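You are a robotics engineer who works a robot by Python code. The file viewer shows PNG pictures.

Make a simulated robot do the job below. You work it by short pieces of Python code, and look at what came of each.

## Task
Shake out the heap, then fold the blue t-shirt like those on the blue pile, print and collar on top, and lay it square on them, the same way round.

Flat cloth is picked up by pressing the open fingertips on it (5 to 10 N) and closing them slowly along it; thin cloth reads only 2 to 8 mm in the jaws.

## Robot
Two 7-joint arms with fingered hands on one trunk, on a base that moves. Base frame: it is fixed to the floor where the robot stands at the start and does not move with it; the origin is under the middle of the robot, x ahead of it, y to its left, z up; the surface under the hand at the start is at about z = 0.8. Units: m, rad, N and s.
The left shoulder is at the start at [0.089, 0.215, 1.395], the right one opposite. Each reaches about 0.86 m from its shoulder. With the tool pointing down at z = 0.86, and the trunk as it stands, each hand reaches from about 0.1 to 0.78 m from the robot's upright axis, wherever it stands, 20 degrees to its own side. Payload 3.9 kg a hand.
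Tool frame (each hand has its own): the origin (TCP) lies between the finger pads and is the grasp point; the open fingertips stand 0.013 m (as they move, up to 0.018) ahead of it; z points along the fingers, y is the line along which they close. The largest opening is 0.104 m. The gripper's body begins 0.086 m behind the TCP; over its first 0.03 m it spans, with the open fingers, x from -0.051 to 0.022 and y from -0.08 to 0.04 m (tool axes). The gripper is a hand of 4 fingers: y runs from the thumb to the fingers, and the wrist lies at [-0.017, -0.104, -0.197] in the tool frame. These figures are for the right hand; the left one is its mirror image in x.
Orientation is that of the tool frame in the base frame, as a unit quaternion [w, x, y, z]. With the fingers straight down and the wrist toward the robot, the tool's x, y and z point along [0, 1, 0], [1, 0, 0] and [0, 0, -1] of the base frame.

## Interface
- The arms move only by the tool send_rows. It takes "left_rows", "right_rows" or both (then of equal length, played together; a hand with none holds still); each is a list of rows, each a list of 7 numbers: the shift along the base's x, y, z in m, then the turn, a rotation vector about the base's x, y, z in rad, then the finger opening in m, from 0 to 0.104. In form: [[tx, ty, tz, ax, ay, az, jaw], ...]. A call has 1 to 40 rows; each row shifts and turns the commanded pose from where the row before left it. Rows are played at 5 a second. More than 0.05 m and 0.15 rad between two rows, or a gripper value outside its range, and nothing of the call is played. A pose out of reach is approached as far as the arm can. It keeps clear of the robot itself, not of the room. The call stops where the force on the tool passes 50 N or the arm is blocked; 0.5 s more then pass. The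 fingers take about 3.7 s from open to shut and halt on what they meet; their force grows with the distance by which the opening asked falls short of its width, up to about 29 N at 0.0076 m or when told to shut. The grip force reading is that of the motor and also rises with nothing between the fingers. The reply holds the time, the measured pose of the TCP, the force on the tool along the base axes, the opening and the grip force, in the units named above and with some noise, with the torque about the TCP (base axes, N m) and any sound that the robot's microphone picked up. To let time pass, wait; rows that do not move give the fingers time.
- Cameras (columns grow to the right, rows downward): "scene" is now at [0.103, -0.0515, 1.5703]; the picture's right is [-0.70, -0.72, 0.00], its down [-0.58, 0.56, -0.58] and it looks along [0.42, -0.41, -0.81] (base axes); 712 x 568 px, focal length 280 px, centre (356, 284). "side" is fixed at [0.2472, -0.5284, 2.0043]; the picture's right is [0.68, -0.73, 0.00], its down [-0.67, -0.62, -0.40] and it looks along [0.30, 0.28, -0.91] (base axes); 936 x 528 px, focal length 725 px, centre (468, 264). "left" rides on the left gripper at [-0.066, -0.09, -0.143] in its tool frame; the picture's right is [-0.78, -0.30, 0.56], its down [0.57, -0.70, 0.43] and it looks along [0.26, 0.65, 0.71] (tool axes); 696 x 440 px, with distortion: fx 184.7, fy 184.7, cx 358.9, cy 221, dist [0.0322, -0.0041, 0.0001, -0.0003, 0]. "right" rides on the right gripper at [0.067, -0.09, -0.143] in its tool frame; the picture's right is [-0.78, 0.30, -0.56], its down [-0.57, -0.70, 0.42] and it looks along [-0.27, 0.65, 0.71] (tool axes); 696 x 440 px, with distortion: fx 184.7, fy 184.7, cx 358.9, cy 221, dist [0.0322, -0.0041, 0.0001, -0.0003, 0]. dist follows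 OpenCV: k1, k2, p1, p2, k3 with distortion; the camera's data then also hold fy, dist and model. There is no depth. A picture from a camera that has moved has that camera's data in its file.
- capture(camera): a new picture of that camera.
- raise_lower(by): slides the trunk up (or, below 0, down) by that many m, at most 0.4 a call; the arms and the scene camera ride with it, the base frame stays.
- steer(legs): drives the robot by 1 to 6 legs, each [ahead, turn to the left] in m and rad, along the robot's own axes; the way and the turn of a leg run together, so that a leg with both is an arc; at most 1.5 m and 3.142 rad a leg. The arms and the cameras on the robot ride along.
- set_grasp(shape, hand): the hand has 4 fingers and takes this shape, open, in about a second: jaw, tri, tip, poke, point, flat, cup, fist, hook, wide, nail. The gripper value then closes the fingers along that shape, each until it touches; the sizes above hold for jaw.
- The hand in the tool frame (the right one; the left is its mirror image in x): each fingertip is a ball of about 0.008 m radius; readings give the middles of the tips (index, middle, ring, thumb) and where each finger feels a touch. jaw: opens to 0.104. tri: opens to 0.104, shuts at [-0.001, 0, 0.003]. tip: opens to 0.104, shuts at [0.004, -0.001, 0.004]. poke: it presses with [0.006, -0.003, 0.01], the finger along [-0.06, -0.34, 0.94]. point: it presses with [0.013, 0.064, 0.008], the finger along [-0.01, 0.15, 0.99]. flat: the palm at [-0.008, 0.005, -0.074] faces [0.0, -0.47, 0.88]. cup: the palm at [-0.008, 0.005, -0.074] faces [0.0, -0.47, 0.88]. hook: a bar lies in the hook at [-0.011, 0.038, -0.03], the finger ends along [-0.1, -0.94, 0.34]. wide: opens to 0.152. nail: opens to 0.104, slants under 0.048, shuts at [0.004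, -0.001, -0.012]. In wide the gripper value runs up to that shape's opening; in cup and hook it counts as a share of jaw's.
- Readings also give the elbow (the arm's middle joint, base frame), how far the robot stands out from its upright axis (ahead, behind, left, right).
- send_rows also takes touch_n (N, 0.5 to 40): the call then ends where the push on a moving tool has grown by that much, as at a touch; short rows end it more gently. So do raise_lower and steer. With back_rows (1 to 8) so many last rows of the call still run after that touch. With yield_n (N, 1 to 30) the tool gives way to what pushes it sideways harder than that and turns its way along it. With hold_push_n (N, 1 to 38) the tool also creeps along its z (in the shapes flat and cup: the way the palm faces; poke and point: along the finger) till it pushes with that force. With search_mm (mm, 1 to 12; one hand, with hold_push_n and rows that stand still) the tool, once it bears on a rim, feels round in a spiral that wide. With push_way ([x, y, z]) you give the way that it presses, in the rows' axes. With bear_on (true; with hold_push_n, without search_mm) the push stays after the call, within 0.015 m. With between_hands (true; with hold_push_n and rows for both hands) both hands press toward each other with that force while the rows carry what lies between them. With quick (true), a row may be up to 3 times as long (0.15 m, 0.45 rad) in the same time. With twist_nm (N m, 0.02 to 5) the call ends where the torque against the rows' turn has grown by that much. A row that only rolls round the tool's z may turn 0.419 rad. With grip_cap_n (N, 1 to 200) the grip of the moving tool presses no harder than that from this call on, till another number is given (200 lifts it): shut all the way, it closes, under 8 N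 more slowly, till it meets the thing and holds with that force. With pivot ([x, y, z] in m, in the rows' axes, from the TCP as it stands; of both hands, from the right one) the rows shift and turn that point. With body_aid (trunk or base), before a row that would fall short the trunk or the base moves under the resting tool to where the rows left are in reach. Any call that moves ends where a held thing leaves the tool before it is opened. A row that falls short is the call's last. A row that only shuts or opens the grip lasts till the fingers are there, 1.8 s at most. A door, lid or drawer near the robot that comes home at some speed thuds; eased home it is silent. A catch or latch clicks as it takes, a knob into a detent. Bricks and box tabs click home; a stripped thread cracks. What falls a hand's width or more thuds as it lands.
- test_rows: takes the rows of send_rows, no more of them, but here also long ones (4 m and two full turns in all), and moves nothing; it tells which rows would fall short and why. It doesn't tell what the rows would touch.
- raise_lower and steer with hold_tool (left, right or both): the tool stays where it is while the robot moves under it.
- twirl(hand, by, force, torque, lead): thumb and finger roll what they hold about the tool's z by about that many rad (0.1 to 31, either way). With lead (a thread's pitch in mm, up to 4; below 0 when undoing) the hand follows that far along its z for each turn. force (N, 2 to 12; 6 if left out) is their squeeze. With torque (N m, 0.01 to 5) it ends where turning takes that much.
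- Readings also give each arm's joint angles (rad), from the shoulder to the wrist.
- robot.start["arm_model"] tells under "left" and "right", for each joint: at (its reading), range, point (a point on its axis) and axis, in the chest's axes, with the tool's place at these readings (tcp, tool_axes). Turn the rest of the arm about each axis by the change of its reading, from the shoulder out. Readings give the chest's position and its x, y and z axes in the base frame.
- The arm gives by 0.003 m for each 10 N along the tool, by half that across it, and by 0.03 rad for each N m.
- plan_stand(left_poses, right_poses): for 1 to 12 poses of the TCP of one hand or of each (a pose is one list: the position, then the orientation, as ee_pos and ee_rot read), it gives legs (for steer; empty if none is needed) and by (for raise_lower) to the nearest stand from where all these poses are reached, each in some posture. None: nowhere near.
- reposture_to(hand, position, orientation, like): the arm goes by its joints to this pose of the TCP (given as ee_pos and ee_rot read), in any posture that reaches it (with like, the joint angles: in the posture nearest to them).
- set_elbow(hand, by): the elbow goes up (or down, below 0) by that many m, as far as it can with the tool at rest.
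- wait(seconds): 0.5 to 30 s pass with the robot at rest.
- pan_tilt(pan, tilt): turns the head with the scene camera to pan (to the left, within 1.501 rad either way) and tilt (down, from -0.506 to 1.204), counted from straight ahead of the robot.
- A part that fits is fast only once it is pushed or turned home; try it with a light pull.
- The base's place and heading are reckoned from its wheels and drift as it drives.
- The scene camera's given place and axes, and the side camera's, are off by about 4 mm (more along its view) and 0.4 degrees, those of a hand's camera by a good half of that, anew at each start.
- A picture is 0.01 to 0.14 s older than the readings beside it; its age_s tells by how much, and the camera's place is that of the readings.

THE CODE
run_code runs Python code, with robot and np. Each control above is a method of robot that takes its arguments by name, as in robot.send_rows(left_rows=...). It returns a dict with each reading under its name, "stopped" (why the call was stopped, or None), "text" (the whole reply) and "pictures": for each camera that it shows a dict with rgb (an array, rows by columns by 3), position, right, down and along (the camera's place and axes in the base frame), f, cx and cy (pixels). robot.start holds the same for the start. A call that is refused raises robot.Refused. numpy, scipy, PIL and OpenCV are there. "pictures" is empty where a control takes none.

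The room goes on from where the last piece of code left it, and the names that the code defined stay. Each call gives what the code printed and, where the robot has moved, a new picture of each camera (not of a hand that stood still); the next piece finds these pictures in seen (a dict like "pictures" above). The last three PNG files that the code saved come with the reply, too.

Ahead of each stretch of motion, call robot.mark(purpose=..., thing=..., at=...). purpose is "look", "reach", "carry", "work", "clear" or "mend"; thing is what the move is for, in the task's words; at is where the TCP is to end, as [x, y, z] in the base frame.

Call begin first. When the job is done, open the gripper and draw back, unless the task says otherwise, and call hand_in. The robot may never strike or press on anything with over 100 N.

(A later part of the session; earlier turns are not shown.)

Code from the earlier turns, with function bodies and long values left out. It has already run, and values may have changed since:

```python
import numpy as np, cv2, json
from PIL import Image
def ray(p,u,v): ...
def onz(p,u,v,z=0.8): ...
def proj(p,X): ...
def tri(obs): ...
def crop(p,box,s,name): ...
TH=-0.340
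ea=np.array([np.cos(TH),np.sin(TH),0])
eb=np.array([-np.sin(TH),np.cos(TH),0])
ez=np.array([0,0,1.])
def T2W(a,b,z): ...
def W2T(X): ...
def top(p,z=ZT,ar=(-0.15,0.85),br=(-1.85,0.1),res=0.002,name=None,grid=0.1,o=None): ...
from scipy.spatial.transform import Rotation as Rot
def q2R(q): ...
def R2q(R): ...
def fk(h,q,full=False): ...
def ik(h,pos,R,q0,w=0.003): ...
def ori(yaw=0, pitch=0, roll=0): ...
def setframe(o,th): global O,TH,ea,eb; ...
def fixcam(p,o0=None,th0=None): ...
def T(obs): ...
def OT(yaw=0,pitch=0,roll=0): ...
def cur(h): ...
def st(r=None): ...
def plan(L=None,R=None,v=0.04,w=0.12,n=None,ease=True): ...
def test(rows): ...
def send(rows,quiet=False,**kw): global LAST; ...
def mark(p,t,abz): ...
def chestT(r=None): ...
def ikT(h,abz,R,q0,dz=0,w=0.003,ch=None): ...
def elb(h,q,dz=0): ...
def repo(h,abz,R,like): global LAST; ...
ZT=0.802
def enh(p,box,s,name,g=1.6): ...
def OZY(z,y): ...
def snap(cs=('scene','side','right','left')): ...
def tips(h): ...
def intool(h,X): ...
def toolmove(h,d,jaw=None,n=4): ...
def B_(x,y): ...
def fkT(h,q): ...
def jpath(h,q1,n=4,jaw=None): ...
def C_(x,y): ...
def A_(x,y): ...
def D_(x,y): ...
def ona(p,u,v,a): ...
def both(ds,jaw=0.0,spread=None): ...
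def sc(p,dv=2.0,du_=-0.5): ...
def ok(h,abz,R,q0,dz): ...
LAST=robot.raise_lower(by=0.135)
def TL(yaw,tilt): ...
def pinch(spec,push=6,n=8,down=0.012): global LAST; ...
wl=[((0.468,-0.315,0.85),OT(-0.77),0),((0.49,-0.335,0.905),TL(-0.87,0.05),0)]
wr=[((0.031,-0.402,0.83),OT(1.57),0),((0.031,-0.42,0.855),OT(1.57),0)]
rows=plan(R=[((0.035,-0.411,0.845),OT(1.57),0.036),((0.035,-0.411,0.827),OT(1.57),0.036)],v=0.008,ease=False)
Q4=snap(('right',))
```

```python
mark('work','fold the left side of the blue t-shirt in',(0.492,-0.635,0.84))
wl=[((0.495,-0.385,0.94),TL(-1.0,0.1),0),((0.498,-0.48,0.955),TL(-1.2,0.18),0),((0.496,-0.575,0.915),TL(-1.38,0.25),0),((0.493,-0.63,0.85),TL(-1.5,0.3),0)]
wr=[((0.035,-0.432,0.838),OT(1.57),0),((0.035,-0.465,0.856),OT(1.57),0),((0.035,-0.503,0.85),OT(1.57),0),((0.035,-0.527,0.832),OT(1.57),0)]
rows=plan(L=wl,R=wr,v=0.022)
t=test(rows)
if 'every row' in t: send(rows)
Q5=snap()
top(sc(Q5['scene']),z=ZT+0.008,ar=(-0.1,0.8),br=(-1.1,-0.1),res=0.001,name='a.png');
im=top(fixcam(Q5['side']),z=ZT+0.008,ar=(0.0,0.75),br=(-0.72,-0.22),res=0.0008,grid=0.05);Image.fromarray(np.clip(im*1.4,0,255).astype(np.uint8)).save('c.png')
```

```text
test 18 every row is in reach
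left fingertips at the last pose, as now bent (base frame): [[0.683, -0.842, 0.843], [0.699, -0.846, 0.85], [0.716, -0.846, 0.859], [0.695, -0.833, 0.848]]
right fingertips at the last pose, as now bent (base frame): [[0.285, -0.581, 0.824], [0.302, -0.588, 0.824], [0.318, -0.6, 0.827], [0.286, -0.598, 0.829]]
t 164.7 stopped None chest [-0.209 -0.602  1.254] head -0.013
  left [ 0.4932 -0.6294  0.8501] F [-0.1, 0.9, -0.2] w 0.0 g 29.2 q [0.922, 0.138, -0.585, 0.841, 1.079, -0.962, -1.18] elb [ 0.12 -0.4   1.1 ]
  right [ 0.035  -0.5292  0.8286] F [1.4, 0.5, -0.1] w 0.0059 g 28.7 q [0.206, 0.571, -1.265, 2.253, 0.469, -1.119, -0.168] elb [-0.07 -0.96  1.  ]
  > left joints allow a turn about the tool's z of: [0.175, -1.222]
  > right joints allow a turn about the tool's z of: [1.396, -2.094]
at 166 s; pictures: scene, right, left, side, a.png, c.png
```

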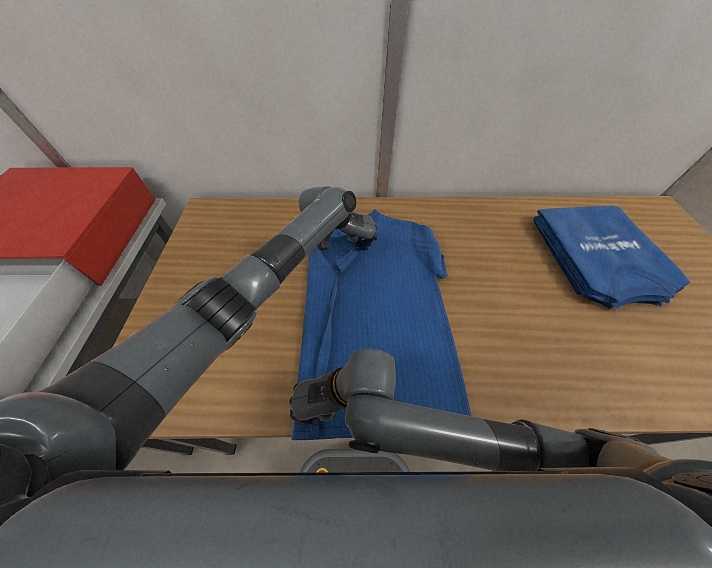

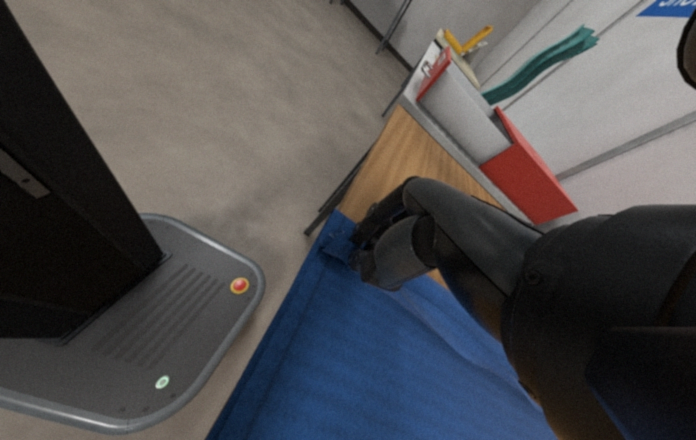

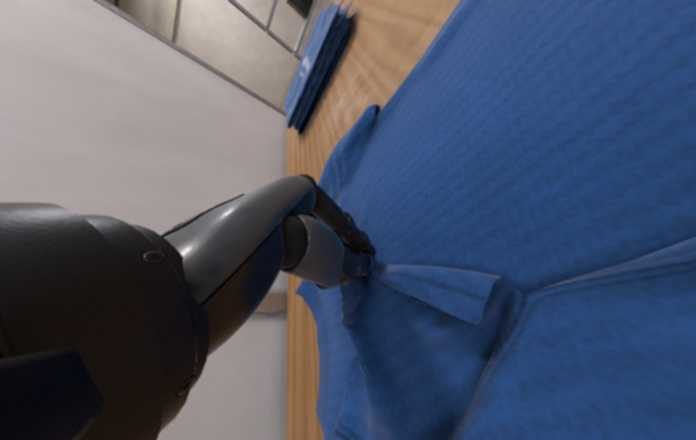

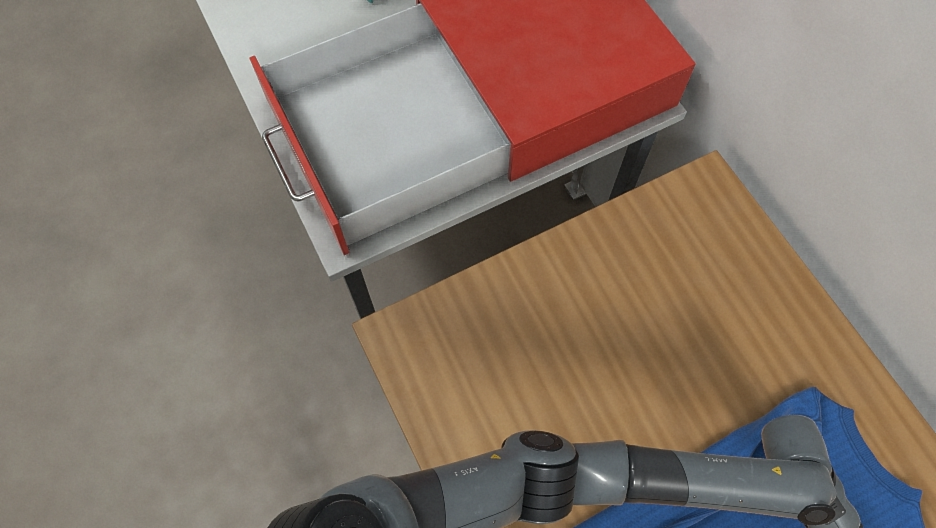

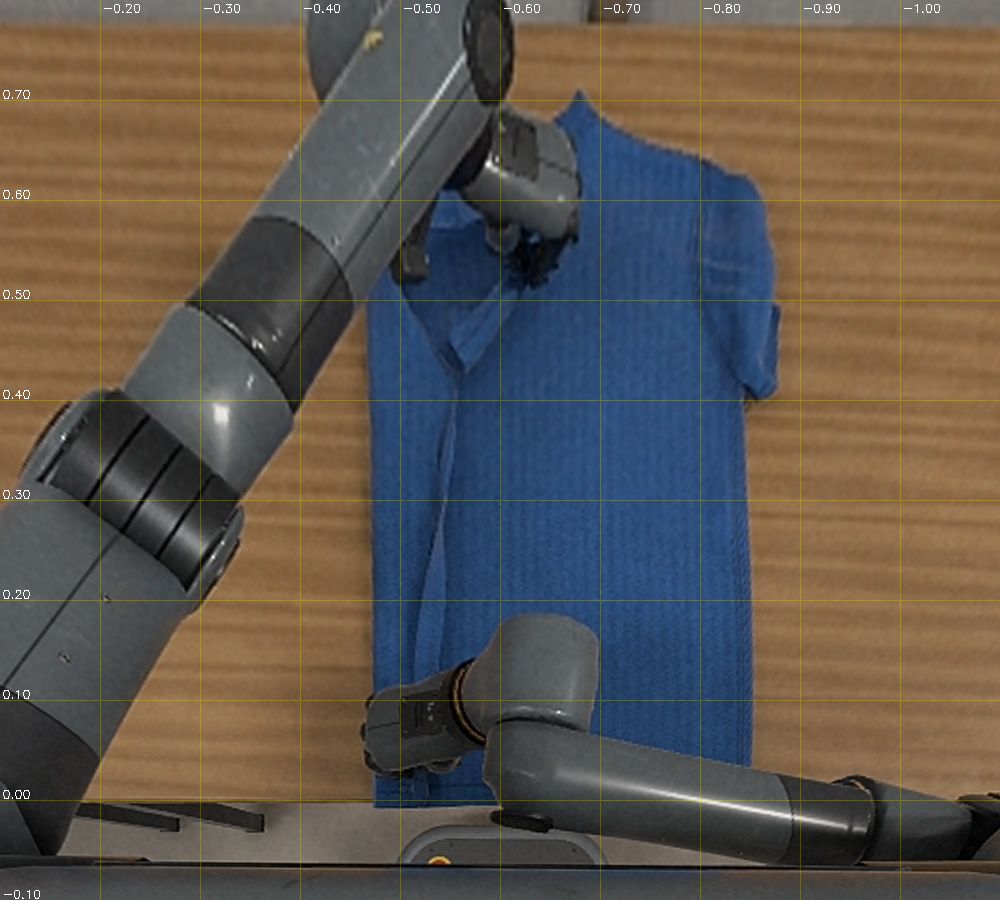

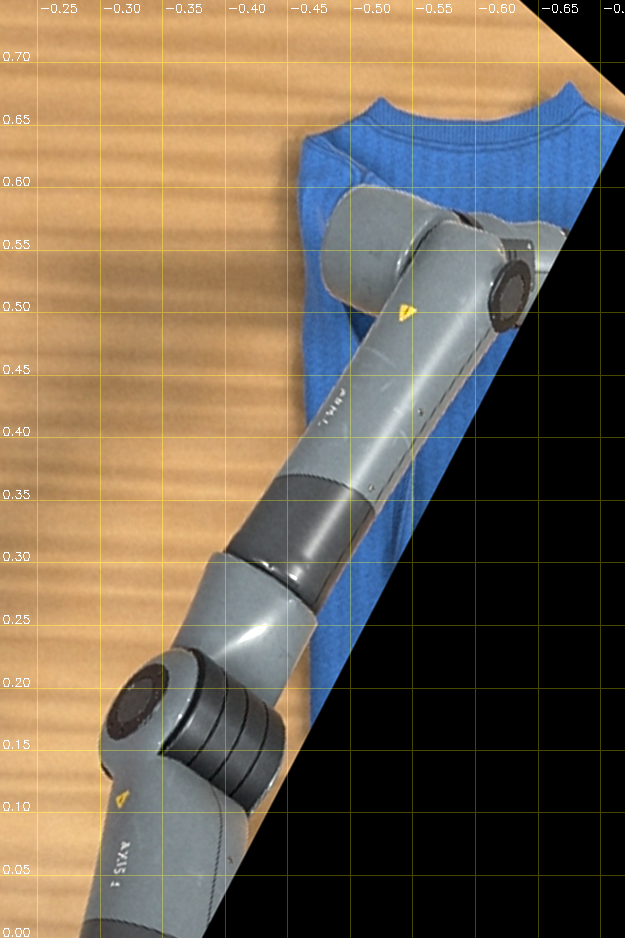

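```python
send(plan(L=[((0.494,-0.646,0.834),None,0)],R=[((0.035,-0.541,0.826),None,0)],v=0.008,ease=False),quiet=True)
mark('clear','left flap of the blue t-shirt',(0.47,-0.66,0.92))
def lin(h,ds,js): return [[*(d[0]*ea+d[1]*eb+d[2]*ez),0,0,0,j] for d,j in zip(ds,js)]
js=[0.012,0.02,0.028,0.035,0.04,0.04,0.04,0.04]
rows={'left_rows':lin('left',[(0,0,0),(0,-0.002,0.001),(0,-0.002,0.002),(0,-0.002,0.004),(0,-0.003,0.01),(0,-0.003,0.018),(0,0,0.022),(0,0,0.022)],js),
      'right_rows':lin('right',[(0,-0.004,0),(0,-0.005,0),(0,-0.007,0),(0,-0.012,0.001),(0,-0.016,0.003),(0,-0.018,0.01),(0,-0.02,0.02),(0,-0.02,0.025)],js)}
send(rows)
Q6=snap()
top(sc(Q6['scene']),z=ZT+0.008,ar=(-0.1,0.8),br=(-1.1,-0.1),res=0.001,name='a.png');
```

```text
t 171.2 stopped None chest [-0.209 -0.602  1.254] head -0.013
  left [ 0.4942 -0.6585  0.9126] F [0.2, 0.7, -0.4] w 0.0405 g 0.0 q [0.967, 0.148, -0.593, 0.967, 1.031, -1.049, -1.025] elb [ 0.13 -0.4   1.11]
  right [ 0.0347 -0.6428  0.8853] F [1.4, 0.9, -0.3] w 0.0394 g 0.1 q [1.445, 1.129, -2.335, 2.512, 0.047, -0.36, 0.883] elb [ 0.08 -1.03  1.28]
  > left joints allow a turn about the tool's z of: [0.349, -1.396]
  > right joints allow a turn about the tool's z of: [0.349, -2.094]
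at 171 s; pictures: scene, right, left, side, a.png
```

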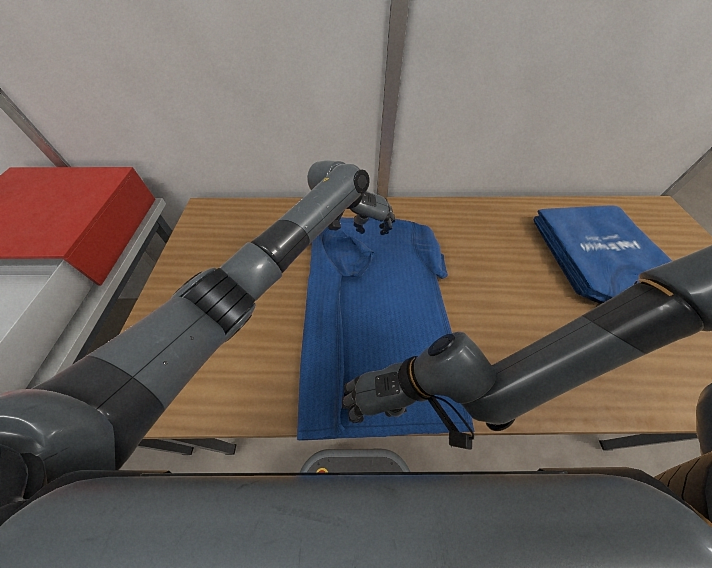

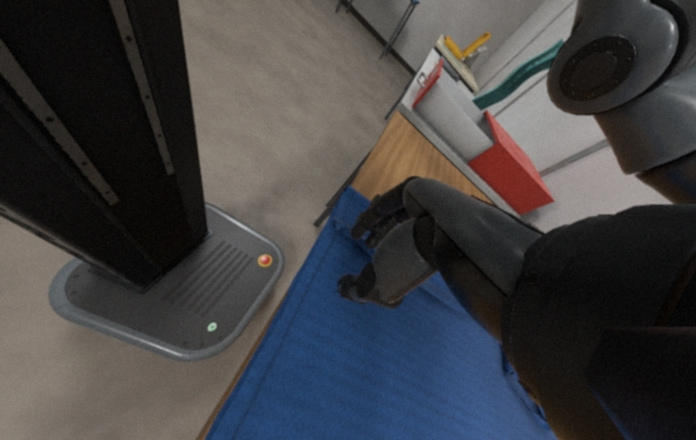

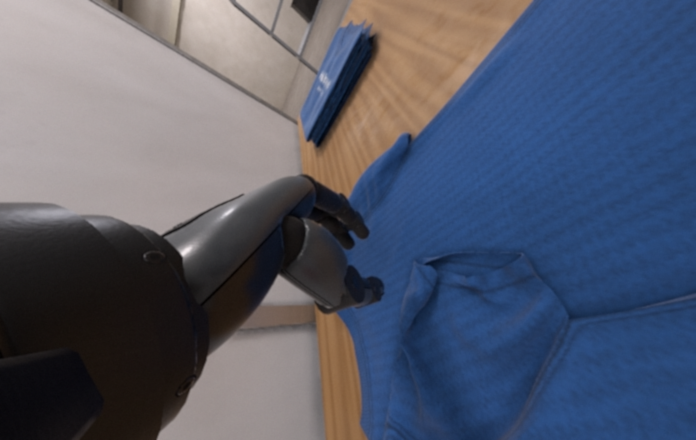

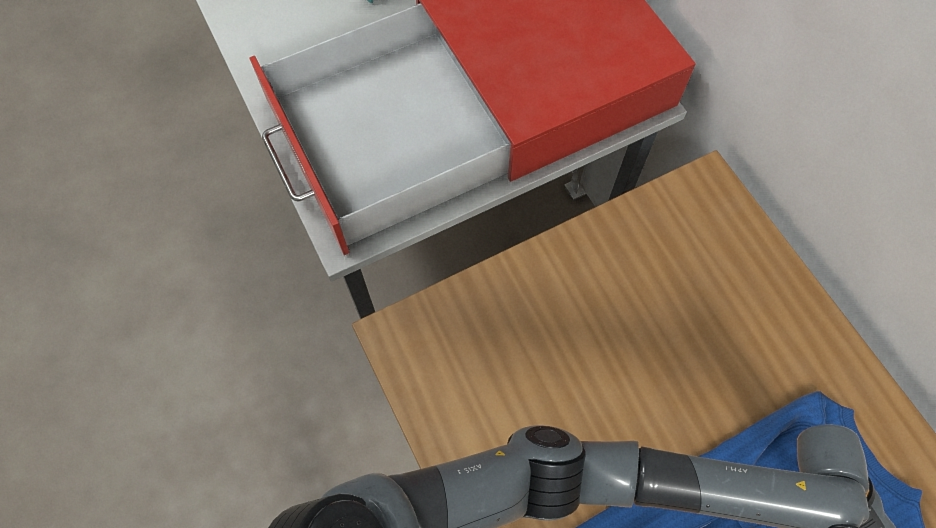

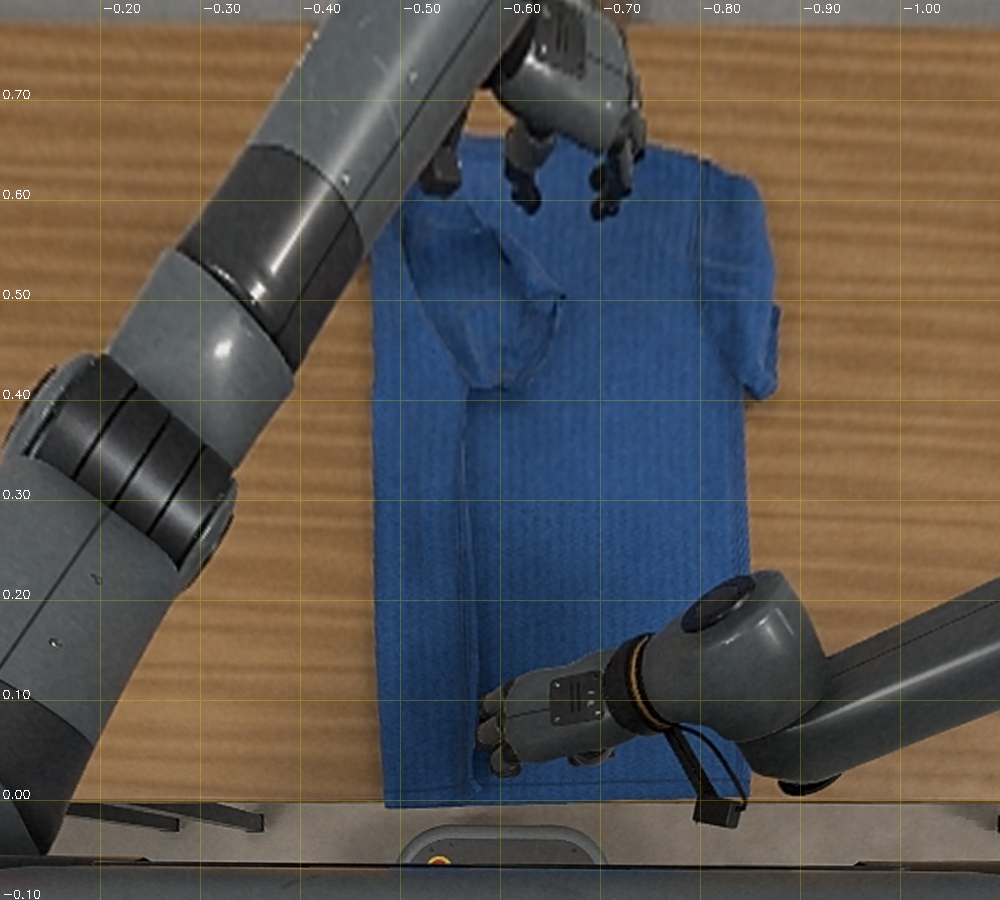

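```python
p=sc(Q6['scene'])
for uv in [(470,415),(452,335),(440,281),(446,275),(445,255),(430,227),(298,438),(306,300),(310,255)]: print(uv,np.round(W2T(onz(p,*uv,ZT+.006)),3))
wr=[((0.13,-0.80,0.94),OT(1.45),0.05),((0.30,-0.92,0.94),OT(1.2),0.06),((0.44,-0.93,0.885),OT(1.1),0.06)]
wl=[((0.42,-0.60,0.95),TL(-1.5,0.2),0.04),((0.22,-0.66,0.94),TL(-1.55,0.05),0.038),((0.06,-0.80,0.88),OT(-1.57),0.036)]
rows=plan(L=wl,R=wr,v=0.035);t=test(rows)
```

```text
(470, 415) [ 0.035 -0.849  0.808]
(452, 335) [ 0.222 -0.85   0.808]
(440, 281) [ 0.391 -0.852  0.808]
(446, 275) [ 0.413 -0.873  0.808]
(445, 255) [ 0.49  -0.886  0.808]
(430, 227) [ 0.615 -0.86   0.808]
(298, 438) [-0.005 -0.487  0.808]
(306, 300) [ 0.33  -0.472  0.808]
(310, 255) [ 0.495 -0.47   0.808]
test 20 right hand would fall short: row 3, 4, 5, 6, 7 (row 3: joint 3, 4 at its end (1 is at the shoulder); short by 0.025 m and 0.017 rad; another posture of the arm reaches the last pose; with body_aid the robot looks for a place from which the rows are in reach)
left fingertips at the last pose, as now bent (base frame): [[0.207, -0.883, 0.876], [0.226, -0.89, 0.876], [0.245, -0.896, 0.88], [0.234, -0.832, 0.878]]
right fingertips at the last pose, as now bent (base frame): [[0.555, -1.08, 0.881], [0.57, -1.094, 0.881], [0.584, -1.109, 0.885], [0.522, -1.125, 0.882]]
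at 171 s; pictures: scene, side
```

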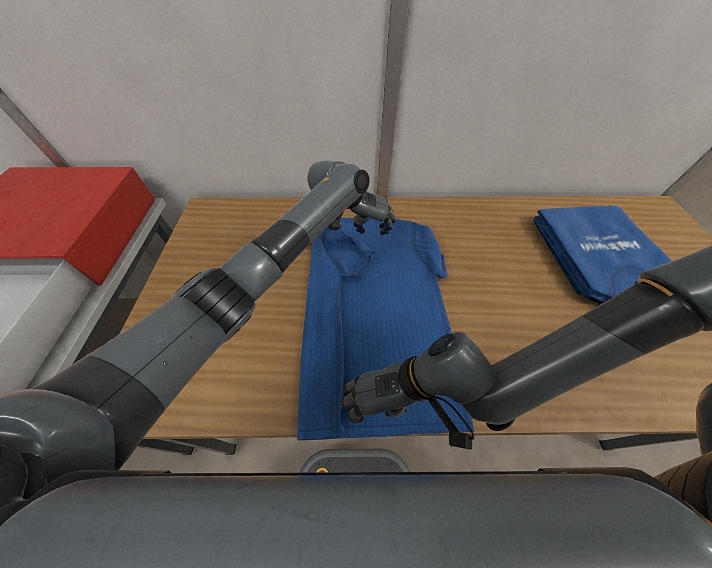

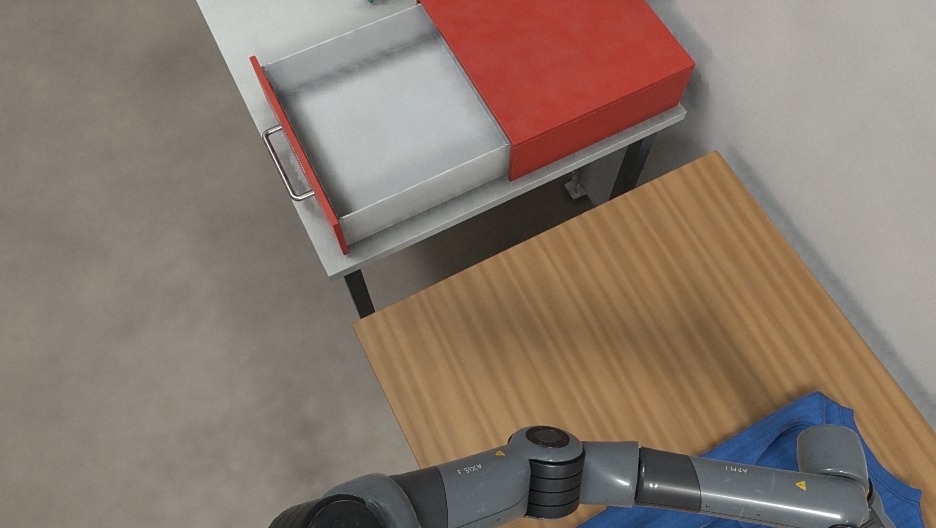

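```python
wr=[((0.15,-0.70,0.895),OT(1.5),0.05),((0.31,-0.88,0.92),OT(1.25),0.06),((0.40,-0.93,0.905),OT(1.15),0.06),((0.44,-0.935,0.885),OT(1.1),0.06)]
wl=[((0.47,-0.62,0.94),TL(-1.5,0.25),0.04),((0.34,-0.61,0.95),TL(-1.52,0.12),0.04),((0.17,-0.69,0.925),TL(-1.56,0.03),0.038),((0.055,-0.80,0.875),OT(-1.57),0.036)]
rows=plan(L=wl,R=wr,v=0.036);t=test(rows)
if 'every row' in t:
    mark('reach','right sleeve and right hem corner of the blue t-shirt',(0.45,-0.88,0.82))
    send(rows)
    Q7=snap()
    enh(Q7['right'],(220,130,420,330),5.5,'b.png',2.0)
    top(sc(Q7['scene']),z=ZT+0.008,ar=(-0.1,0.8),br=(-1.1,-0.1),res=0.001,name='a.png');
```

```text
test 22 every row is in reach
left fingertips at the last pose, as now bent (base frame): [[0.202, -0.881, 0.871], [0.221, -0.888, 0.871], [0.241, -0.895, 0.875], [0.229, -0.83, 0.872]]
right fingertips at the last pose, as now bent (base frame): [[0.553, -1.085, 0.881], [0.568, -1.099, 0.881], [0.583, -1.114, 0.885], [0.52, -1.13, 0.882]]
t 176.2 stopped None chest [-0.209 -0.602  1.253] head -0.013
  left [ 0.0552 -0.8005  0.8754] F [0.3, 0.6, -0.1] w 0.0378 g 0.0 q [0.389, 0.171, -1.276, 2.005, 0.459, -1.26, -0.037] elb [-0.01 -0.37  0.99]
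  right [ 0.4405 -0.9352  0.884 ] F [1.4, 0.4, 0.1] w 0.0589 g 0.1 q [1.312, 1.002, -2.147, 0.88, 0.037, 0.859, 1.321] elb [ 0.1  -1.01  1.25]
  > left joints allow a turn about the tool's z of: [2.094, -0.698]
  > right joints allow a turn about the tool's z of: [3.316, -0.349]
at 176 s; pictures: scene, right, left, side, b.png, a.png
```

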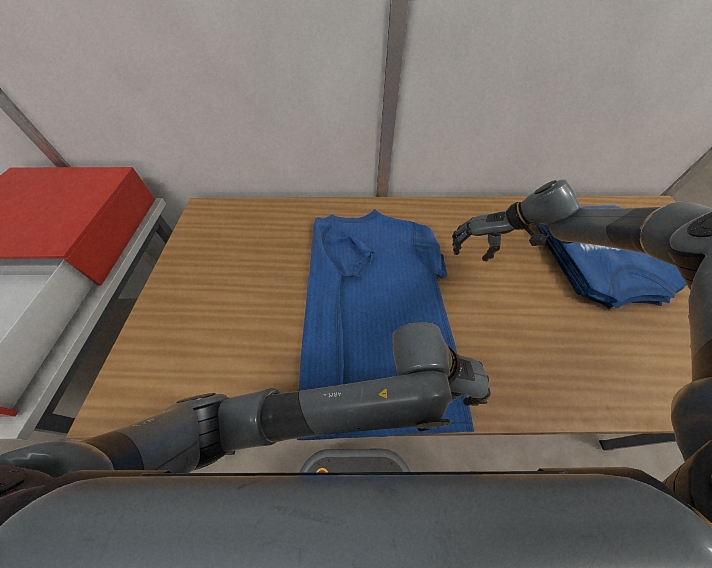

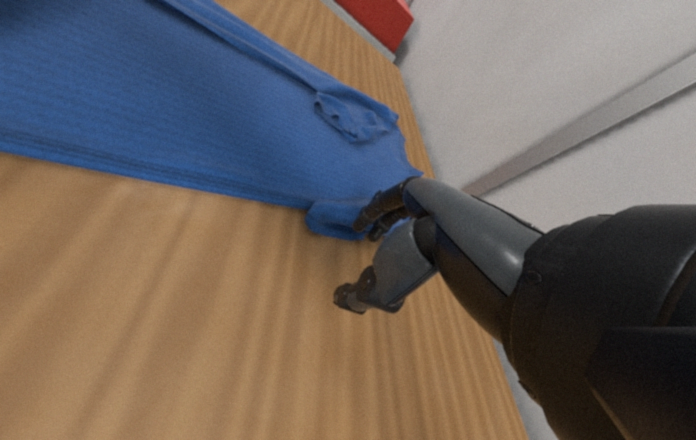

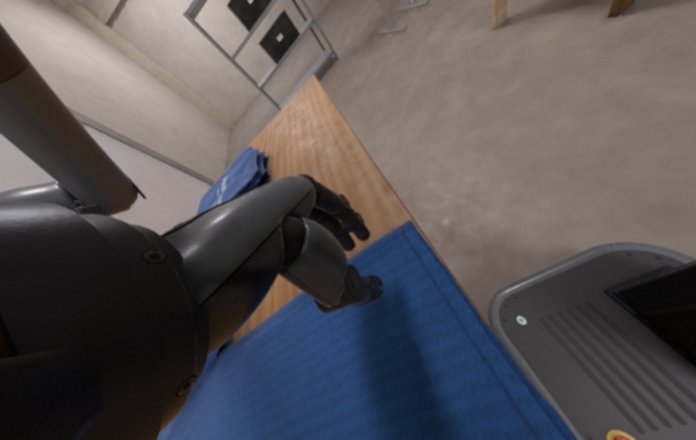

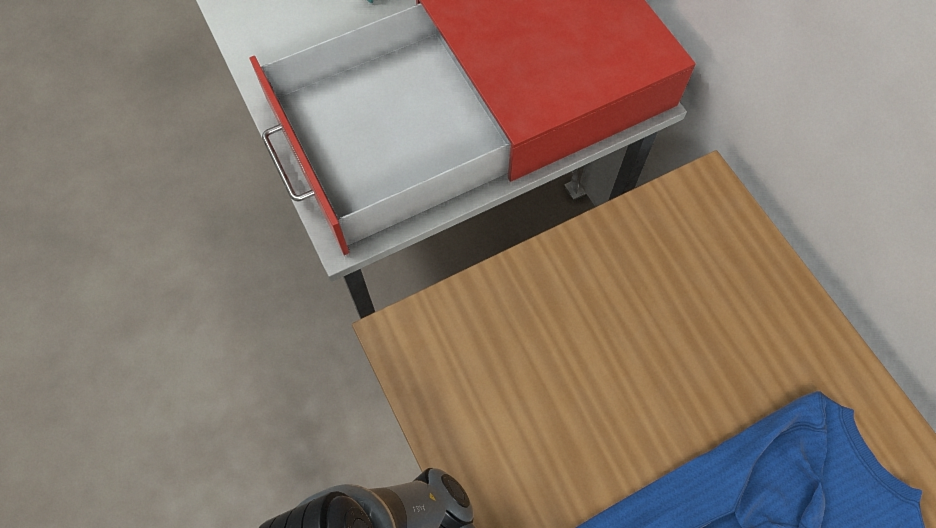

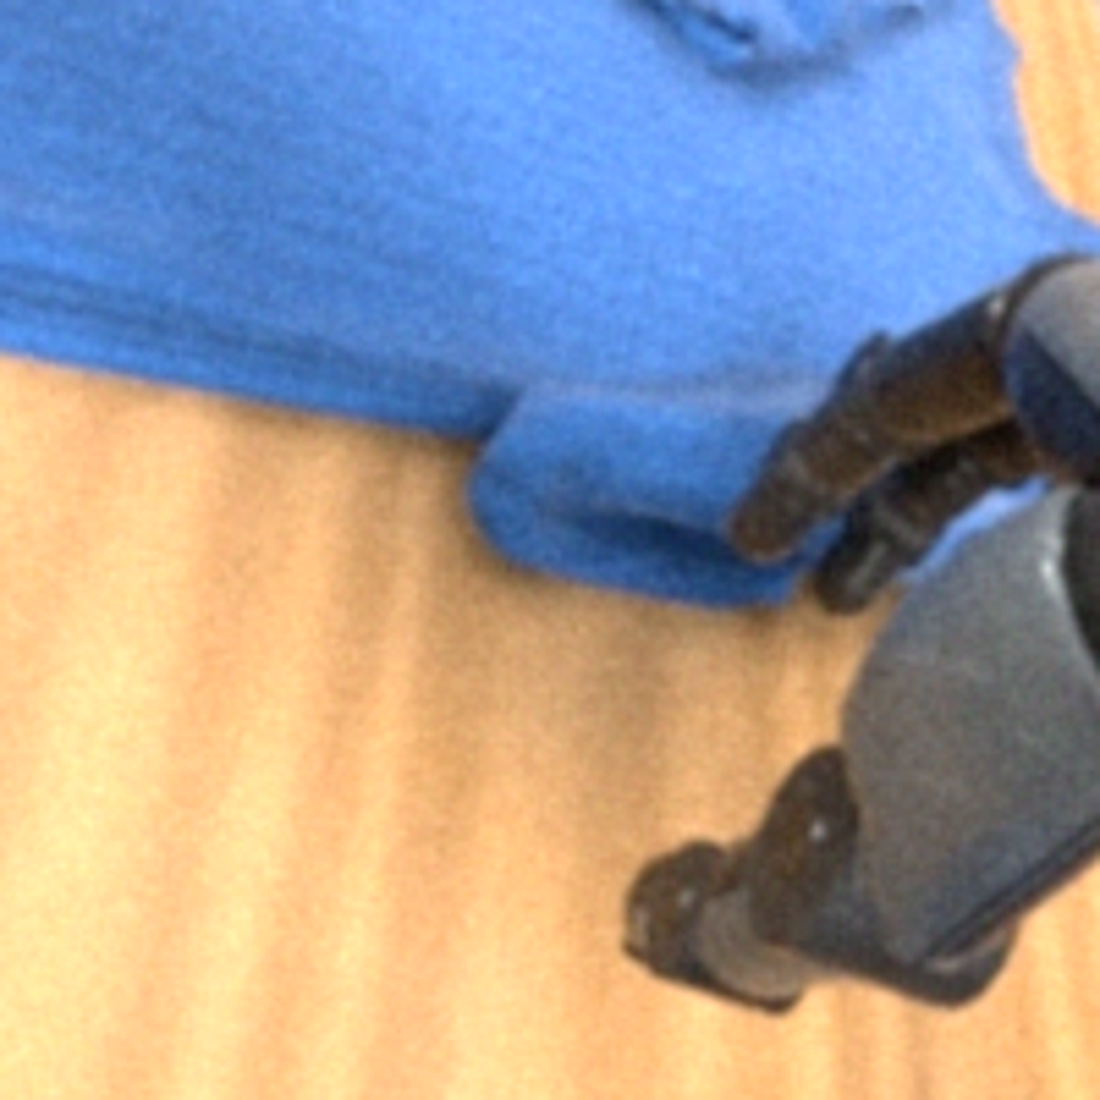

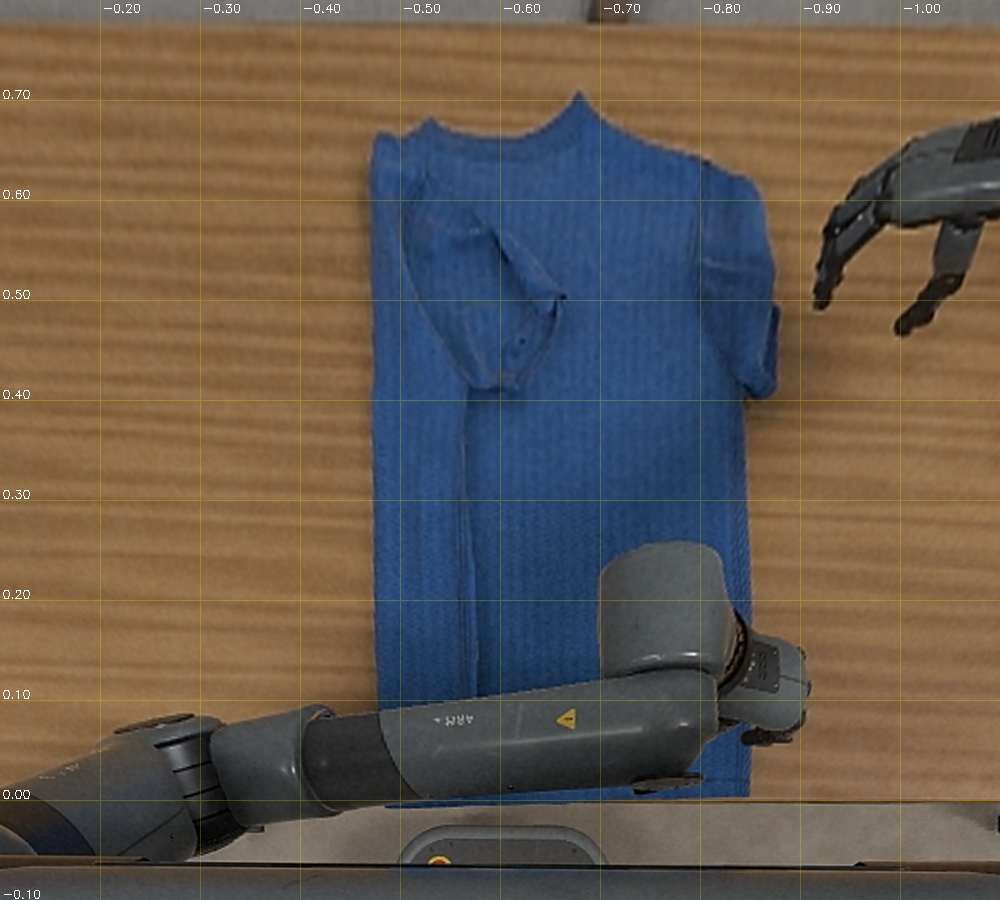

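```python
print([np.round(W2T(onz(Q7['left'],*uv,ZT+.004)),3) for uv in[(412,221),(352,257),(300,294),(440,260)]])
print([np.round(W2T(onz(Q7['right'],220+x/5.5,130+y/5.5,ZT+z)),3) for x,y,z in[(785,600,.003),(520,570,.005),(470,440,.004),(200,395,.004)]])
gR=(0.505,-0.872);gL=(0.042,-0.825)
RG=TL(1.35,0.15)
wr=[((0.49,-0.885,0.865),TL(1.3,0.13),0.055),((*gR,0.835),RG,0.055)]
wl=[((0.045,-0.82,0.85),OT(-1.57),0.036),((*gL,0.828),OT(-1.57),0.036)]
wr2=wr+[((0.505,-0.84,0.82),RG,0),((0.505,-0.82,0.875),TL(1.4,0.2),0),((0.505,-0.74,0.90),TL(1.45,0.28),0),((0.505,-0.652,0.84),TL(1.55,0.35),0)]
wl2=wl+[((0.042,-0.805,0.815),OT(-1.57),0),((0.042,-0.795,0.838),OT(-1.57),0),((0.042,-0.76,0.85),OT(-1.57),0),((0.042,-0.72,0.826),OT(-1.57),0)]
t=test(plan(L=wl2,R=wr2,v=0.025))
```

```text
[array([-0.001, -0.848,  0.806]), array([ 0.1  , -0.855,  0.806]), array([ 0.211, -0.853,  0.806]), array([-0.002, -0.787,  0.806])]
[array([ 0.511, -0.874,  0.805]), array([ 0.428, -0.879,  0.807]), array([ 0.414, -0.844,  0.806]), array([ 0.353, -0.848,  0.806])]
test 18 right hand would fall short: row 5, 6 (row 5: joint 3 at its end (1 is at the shoulder); short by 0.018 m and 0.017 rad; another posture of the arm reaches the last pose; with body_aid the robot looks for a place from which the rows are in reach)
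left fingertips at the last pose, as now bent (base frame): [[0.217, -0.799, 0.822], [0.235, -0.806, 0.822], [0.255, -0.812, 0.826], [0.242, -0.752, 0.823]]
right fingertips at the last pose, as now bent (base frame): [[0.698, -0.826, 0.834], [0.716, -0.833, 0.841], [0.735, -0.839, 0.852], [0.681, -0.9, 0.838]]
at 176 s; pictures: scene, side
```

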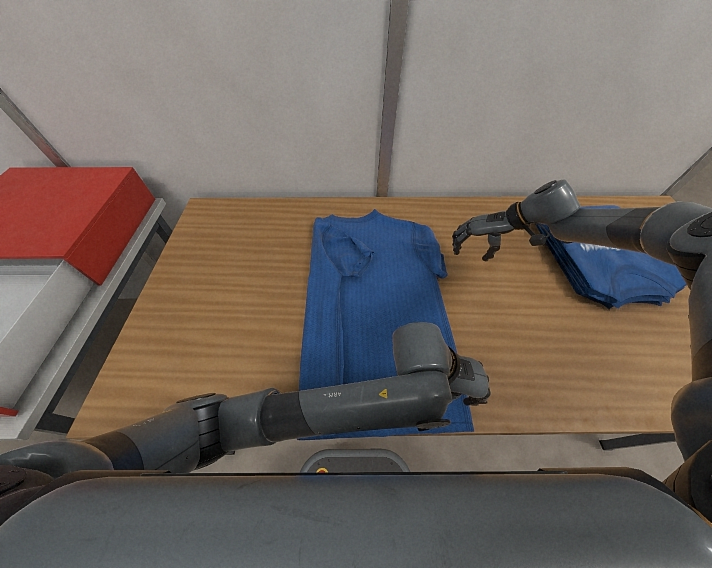

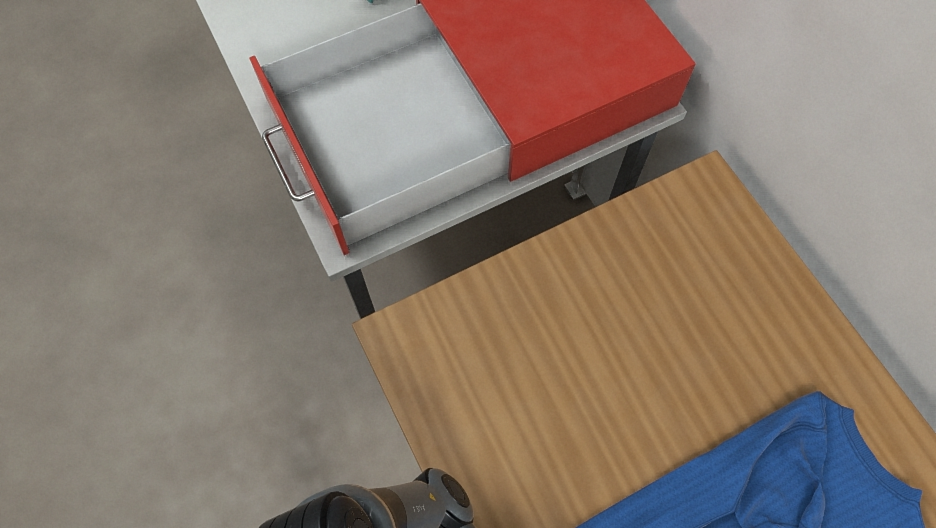

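```python
tp=(0.495,-0.88,0.885);RG=TL(1.3,0.2)
q1,e,er=ikT('right',tp,RG,[0.7,0.35,-0.3,0.9,1.0,-1.2,-1.1]);print(np.round(q1,2),e,er,elb('right',q1))
for w_ in jpath('right',q1,8): print(np.round(w_[0],3),np.round(Rot.from_rotvec([0,0,-TH]).apply(w_[1].as_matrix()[:,2]),2))
for pt,R in [((0.50,-0.872,0.818),TL(1.3,0.2)),((0.50,-0.84,0.818),TL(1.3,0.2)),((0.505,-0.652,0.84),TL(1.5,0.35))]:
    q,e,er=ikT('right',pt,R,q1);print(np.round(q,2),round(e,4))
```

```text
[ 0.81  0.49 -0.16  0.87  1.18 -1.31 -1.4 ] 2.2072899394919324e-05 8.503324275419988e-05 [ 0.1  -0.93  1.11]
[ 0.538 -0.885  0.926] [ 0.4   0.02 -0.92]
[ 0.608 -0.872  0.974] [ 0.64 -0.07 -0.77]
[ 0.646 -0.89   1.004] [ 0.7  -0.24 -0.67]
[ 0.652 -0.919  1.004] [ 0.63 -0.39 -0.67]
[ 0.631 -0.939  0.976] [ 0.48 -0.45 -0.75]
[ 0.592 -0.938  0.936] [ 0.34 -0.4  -0.85]
[ 0.544 -0.915  0.901] [ 0.23 -0.25 -0.94]
[ 0.495 -0.88   0.885] [ 0.2  -0.   -0.98]
[ 1.    0.42 -0.34  0.38  1.39 -1.13 -1.68] 0.0018
[ 0.9   0.37 -0.22  0.57  1.2  -1.14 -1.55] 0.0001
[ 0.85  0.15 -0.38  0.85  1.   -1.03 -1.38] 0.0
at 176 s; pictures: none, as the robot has not moved
```

```python
repo('right',(0.487,-0.88,0.88),TL(1.25,0.22),q1)
gR=(0.487,-0.875);RG=TL(1.25,0.22)
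wr=[((*gR,0.836),RG,0.055)]
wl=[((*gL,0.828),OT(-1.57),0.036)]
wr2=wr+[((0.49,-0.86,0.818),RG,0),((0.495,-0.82,0.875),TL(1.35,0.25),0),((0.495,-0.74,0.90),TL(1.5,0.3),0),((0.495,-0.652,0.84),TL(1.7,0.38),0)]
wl2=wl+[((0.042,-0.805,0.815),OT(-1.57),0),((0.042,-0.795,0.838),OT(-1.57),0),((0.042,-0.76,0.85),OT(-1.57),0),((0.042,-0.72,0.826),OT(-1.57),0)]
t=test(plan(L=wl2,R=wr2,v=0.025))
Q8=snap(('right',));enh(Q8['right'],(220,130,420,330),5.5,'b.png',2.0)
```

```text
t 180.0 stopped None chest [-0.209 -0.603  1.254] head -0.013
  left [ 0.0555 -0.8003  0.8753] F [-0.1, 0.6, -0.3] w 0.0378 g 0.0 q [0.389, 0.173, -1.276, 2.005, 0.461, -1.257, -0.038] elb [-0.01 -0.37  0.99]
  right [ 0.4867 -0.8798  0.8793] F [1.1, 0.5, -0.1] w 0.0589 g 0.0 q [0.714, 0.426, -0.031, 0.995, 1.054, -1.325, -1.368] elb [ 0.08 -0.92  1.08]
test 16 every row is in reach
left fingertips at the last pose, as now bent (base frame): [[0.216, -0.799, 0.822], [0.235, -0.806, 0.822], [0.255, -0.812, 0.826], [0.242, -0.752, 0.823]]
right fingertips at the last pose, as now bent (base frame): [[0.684, -0.823, 0.831], [0.703, -0.827, 0.839], [0.722, -0.83, 0.851], [0.677, -0.898, 0.84]]
at 180 s; pictures: scene, right, side, b.png
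```

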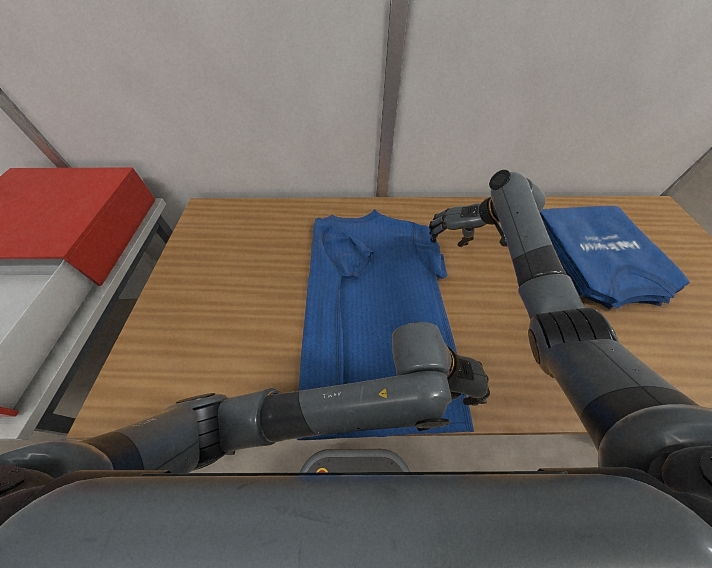

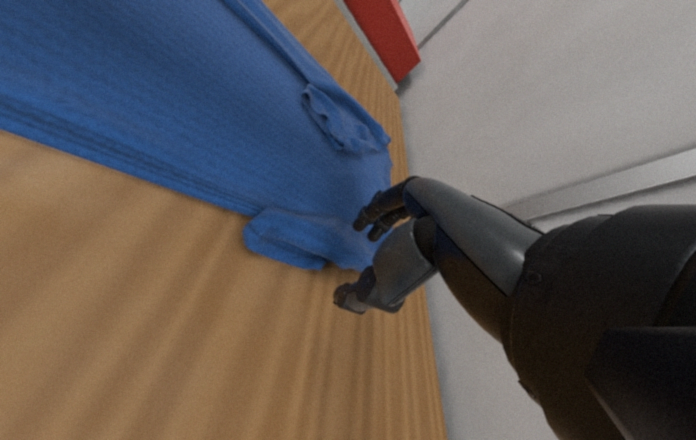

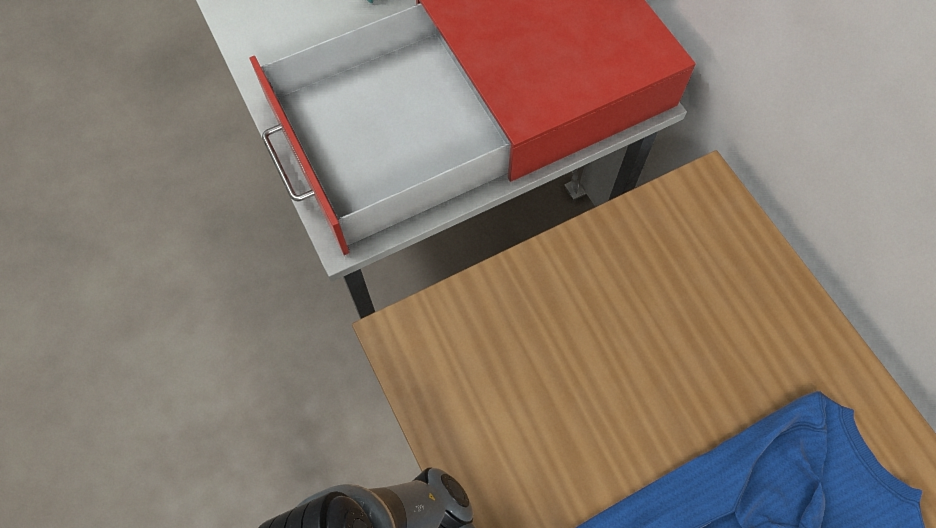

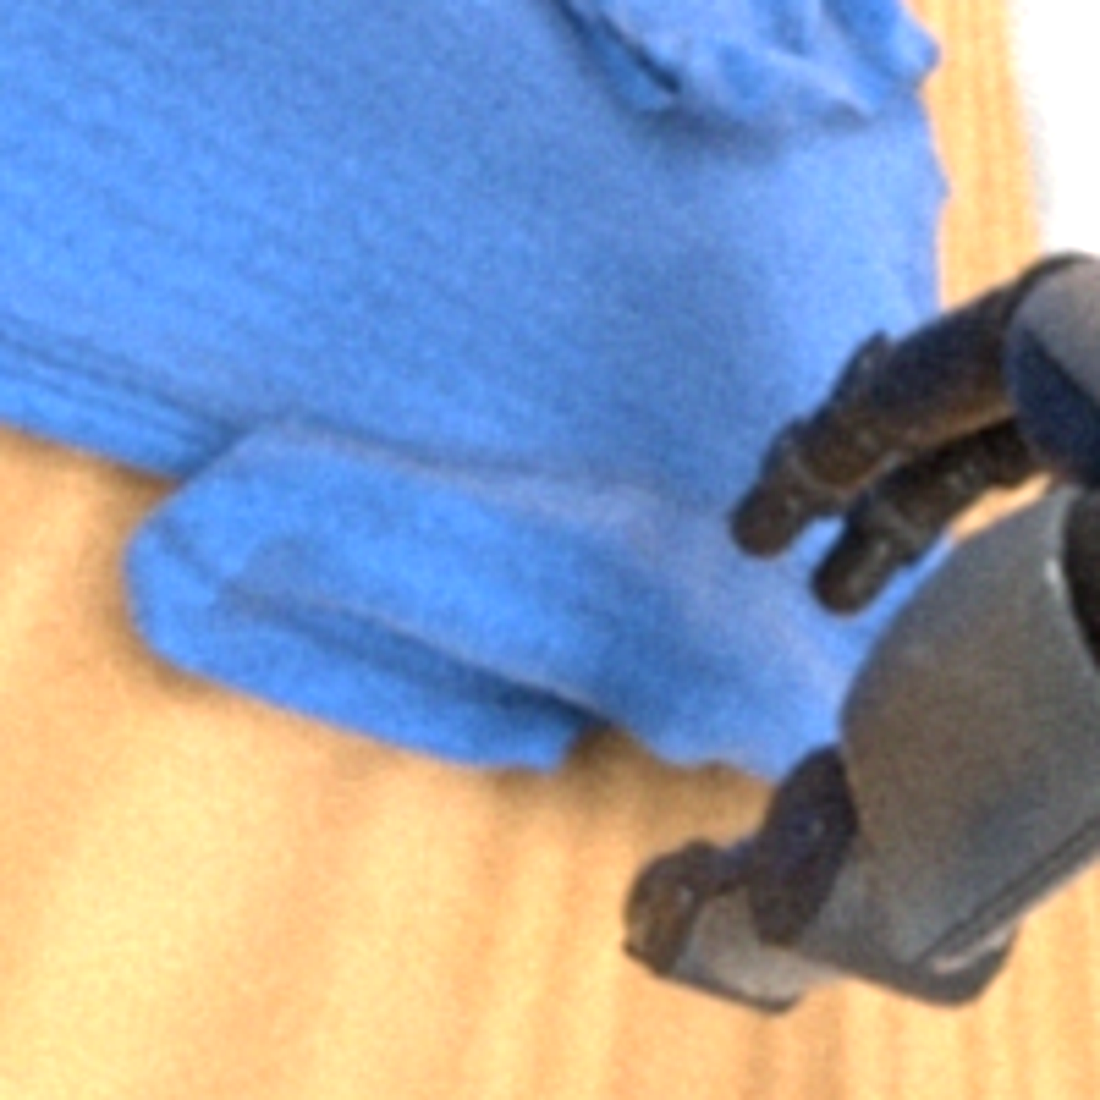

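```python
def E_(x,y): return (Q8['right'],220+x/5.5-.5,130+y/5.5-.5)
def F_(x,y): return (Q7['right'],220+x/5.5-.5,130+y/5.5-.5)
print('corner',T([E_(552,770),F_(785,602)]))
print('pleat start',T([E_(225,592),F_(560,505)]))
for n,pts,z in [('cuff edge',[(552,770),(440,762),(300,715),(165,660),(128,560)],0.807),('roll edge z.82',[(590,705),(480,665),(350,625),(670,762),(770,775)],0.82),('roll edge z.81',[(590,705),(480,665),(350,625),(670,762),(770,775)],0.811)]:
    print(n,[np.round(W2T(onz(*E_(*q),z))[:2],3) for q in pts])
enh(Q7['scene'],(405,215,465,295),13,'a.png',2.2)
im=top(Q8['right'],z=0.812,ar=(0.37,0.67),br=(-0.96,-0.74),res=0.0003,grid=0.02);Image.fromarray(np.clip(im*1.9,0,255).astype(np.uint8)).save('c.png')
```

```text
corner (array([ 0.485, -0.885,  0.831]), [array([3.4, 3. ]), array([-3.1, -1.7])])
pleat start (array([ 0.399, -0.899,  0.888]), [array([2.4, 8. ]), array([-2.7, -4.7])])
cuff edge [array([ 0.496, -0.874]), array([ 0.468, -0.879]), array([ 0.438, -0.878]), array([ 0.413, -0.875]), array([ 0.402, -0.86 ])]
roll edge z.82 [array([ 0.494, -0.862]), array([ 0.466, -0.862]), array([ 0.437, -0.863]), array([ 0.519, -0.868]), array([ 0.553, -0.863])]
roll edge z.81 [array([ 0.501, -0.858]), array([ 0.471, -0.858]), array([ 0.441, -0.859]), array([ 0.527, -0.865]), array([ 0.563, -0.859])]
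at 180 s; pictures: a.png, c.png
```

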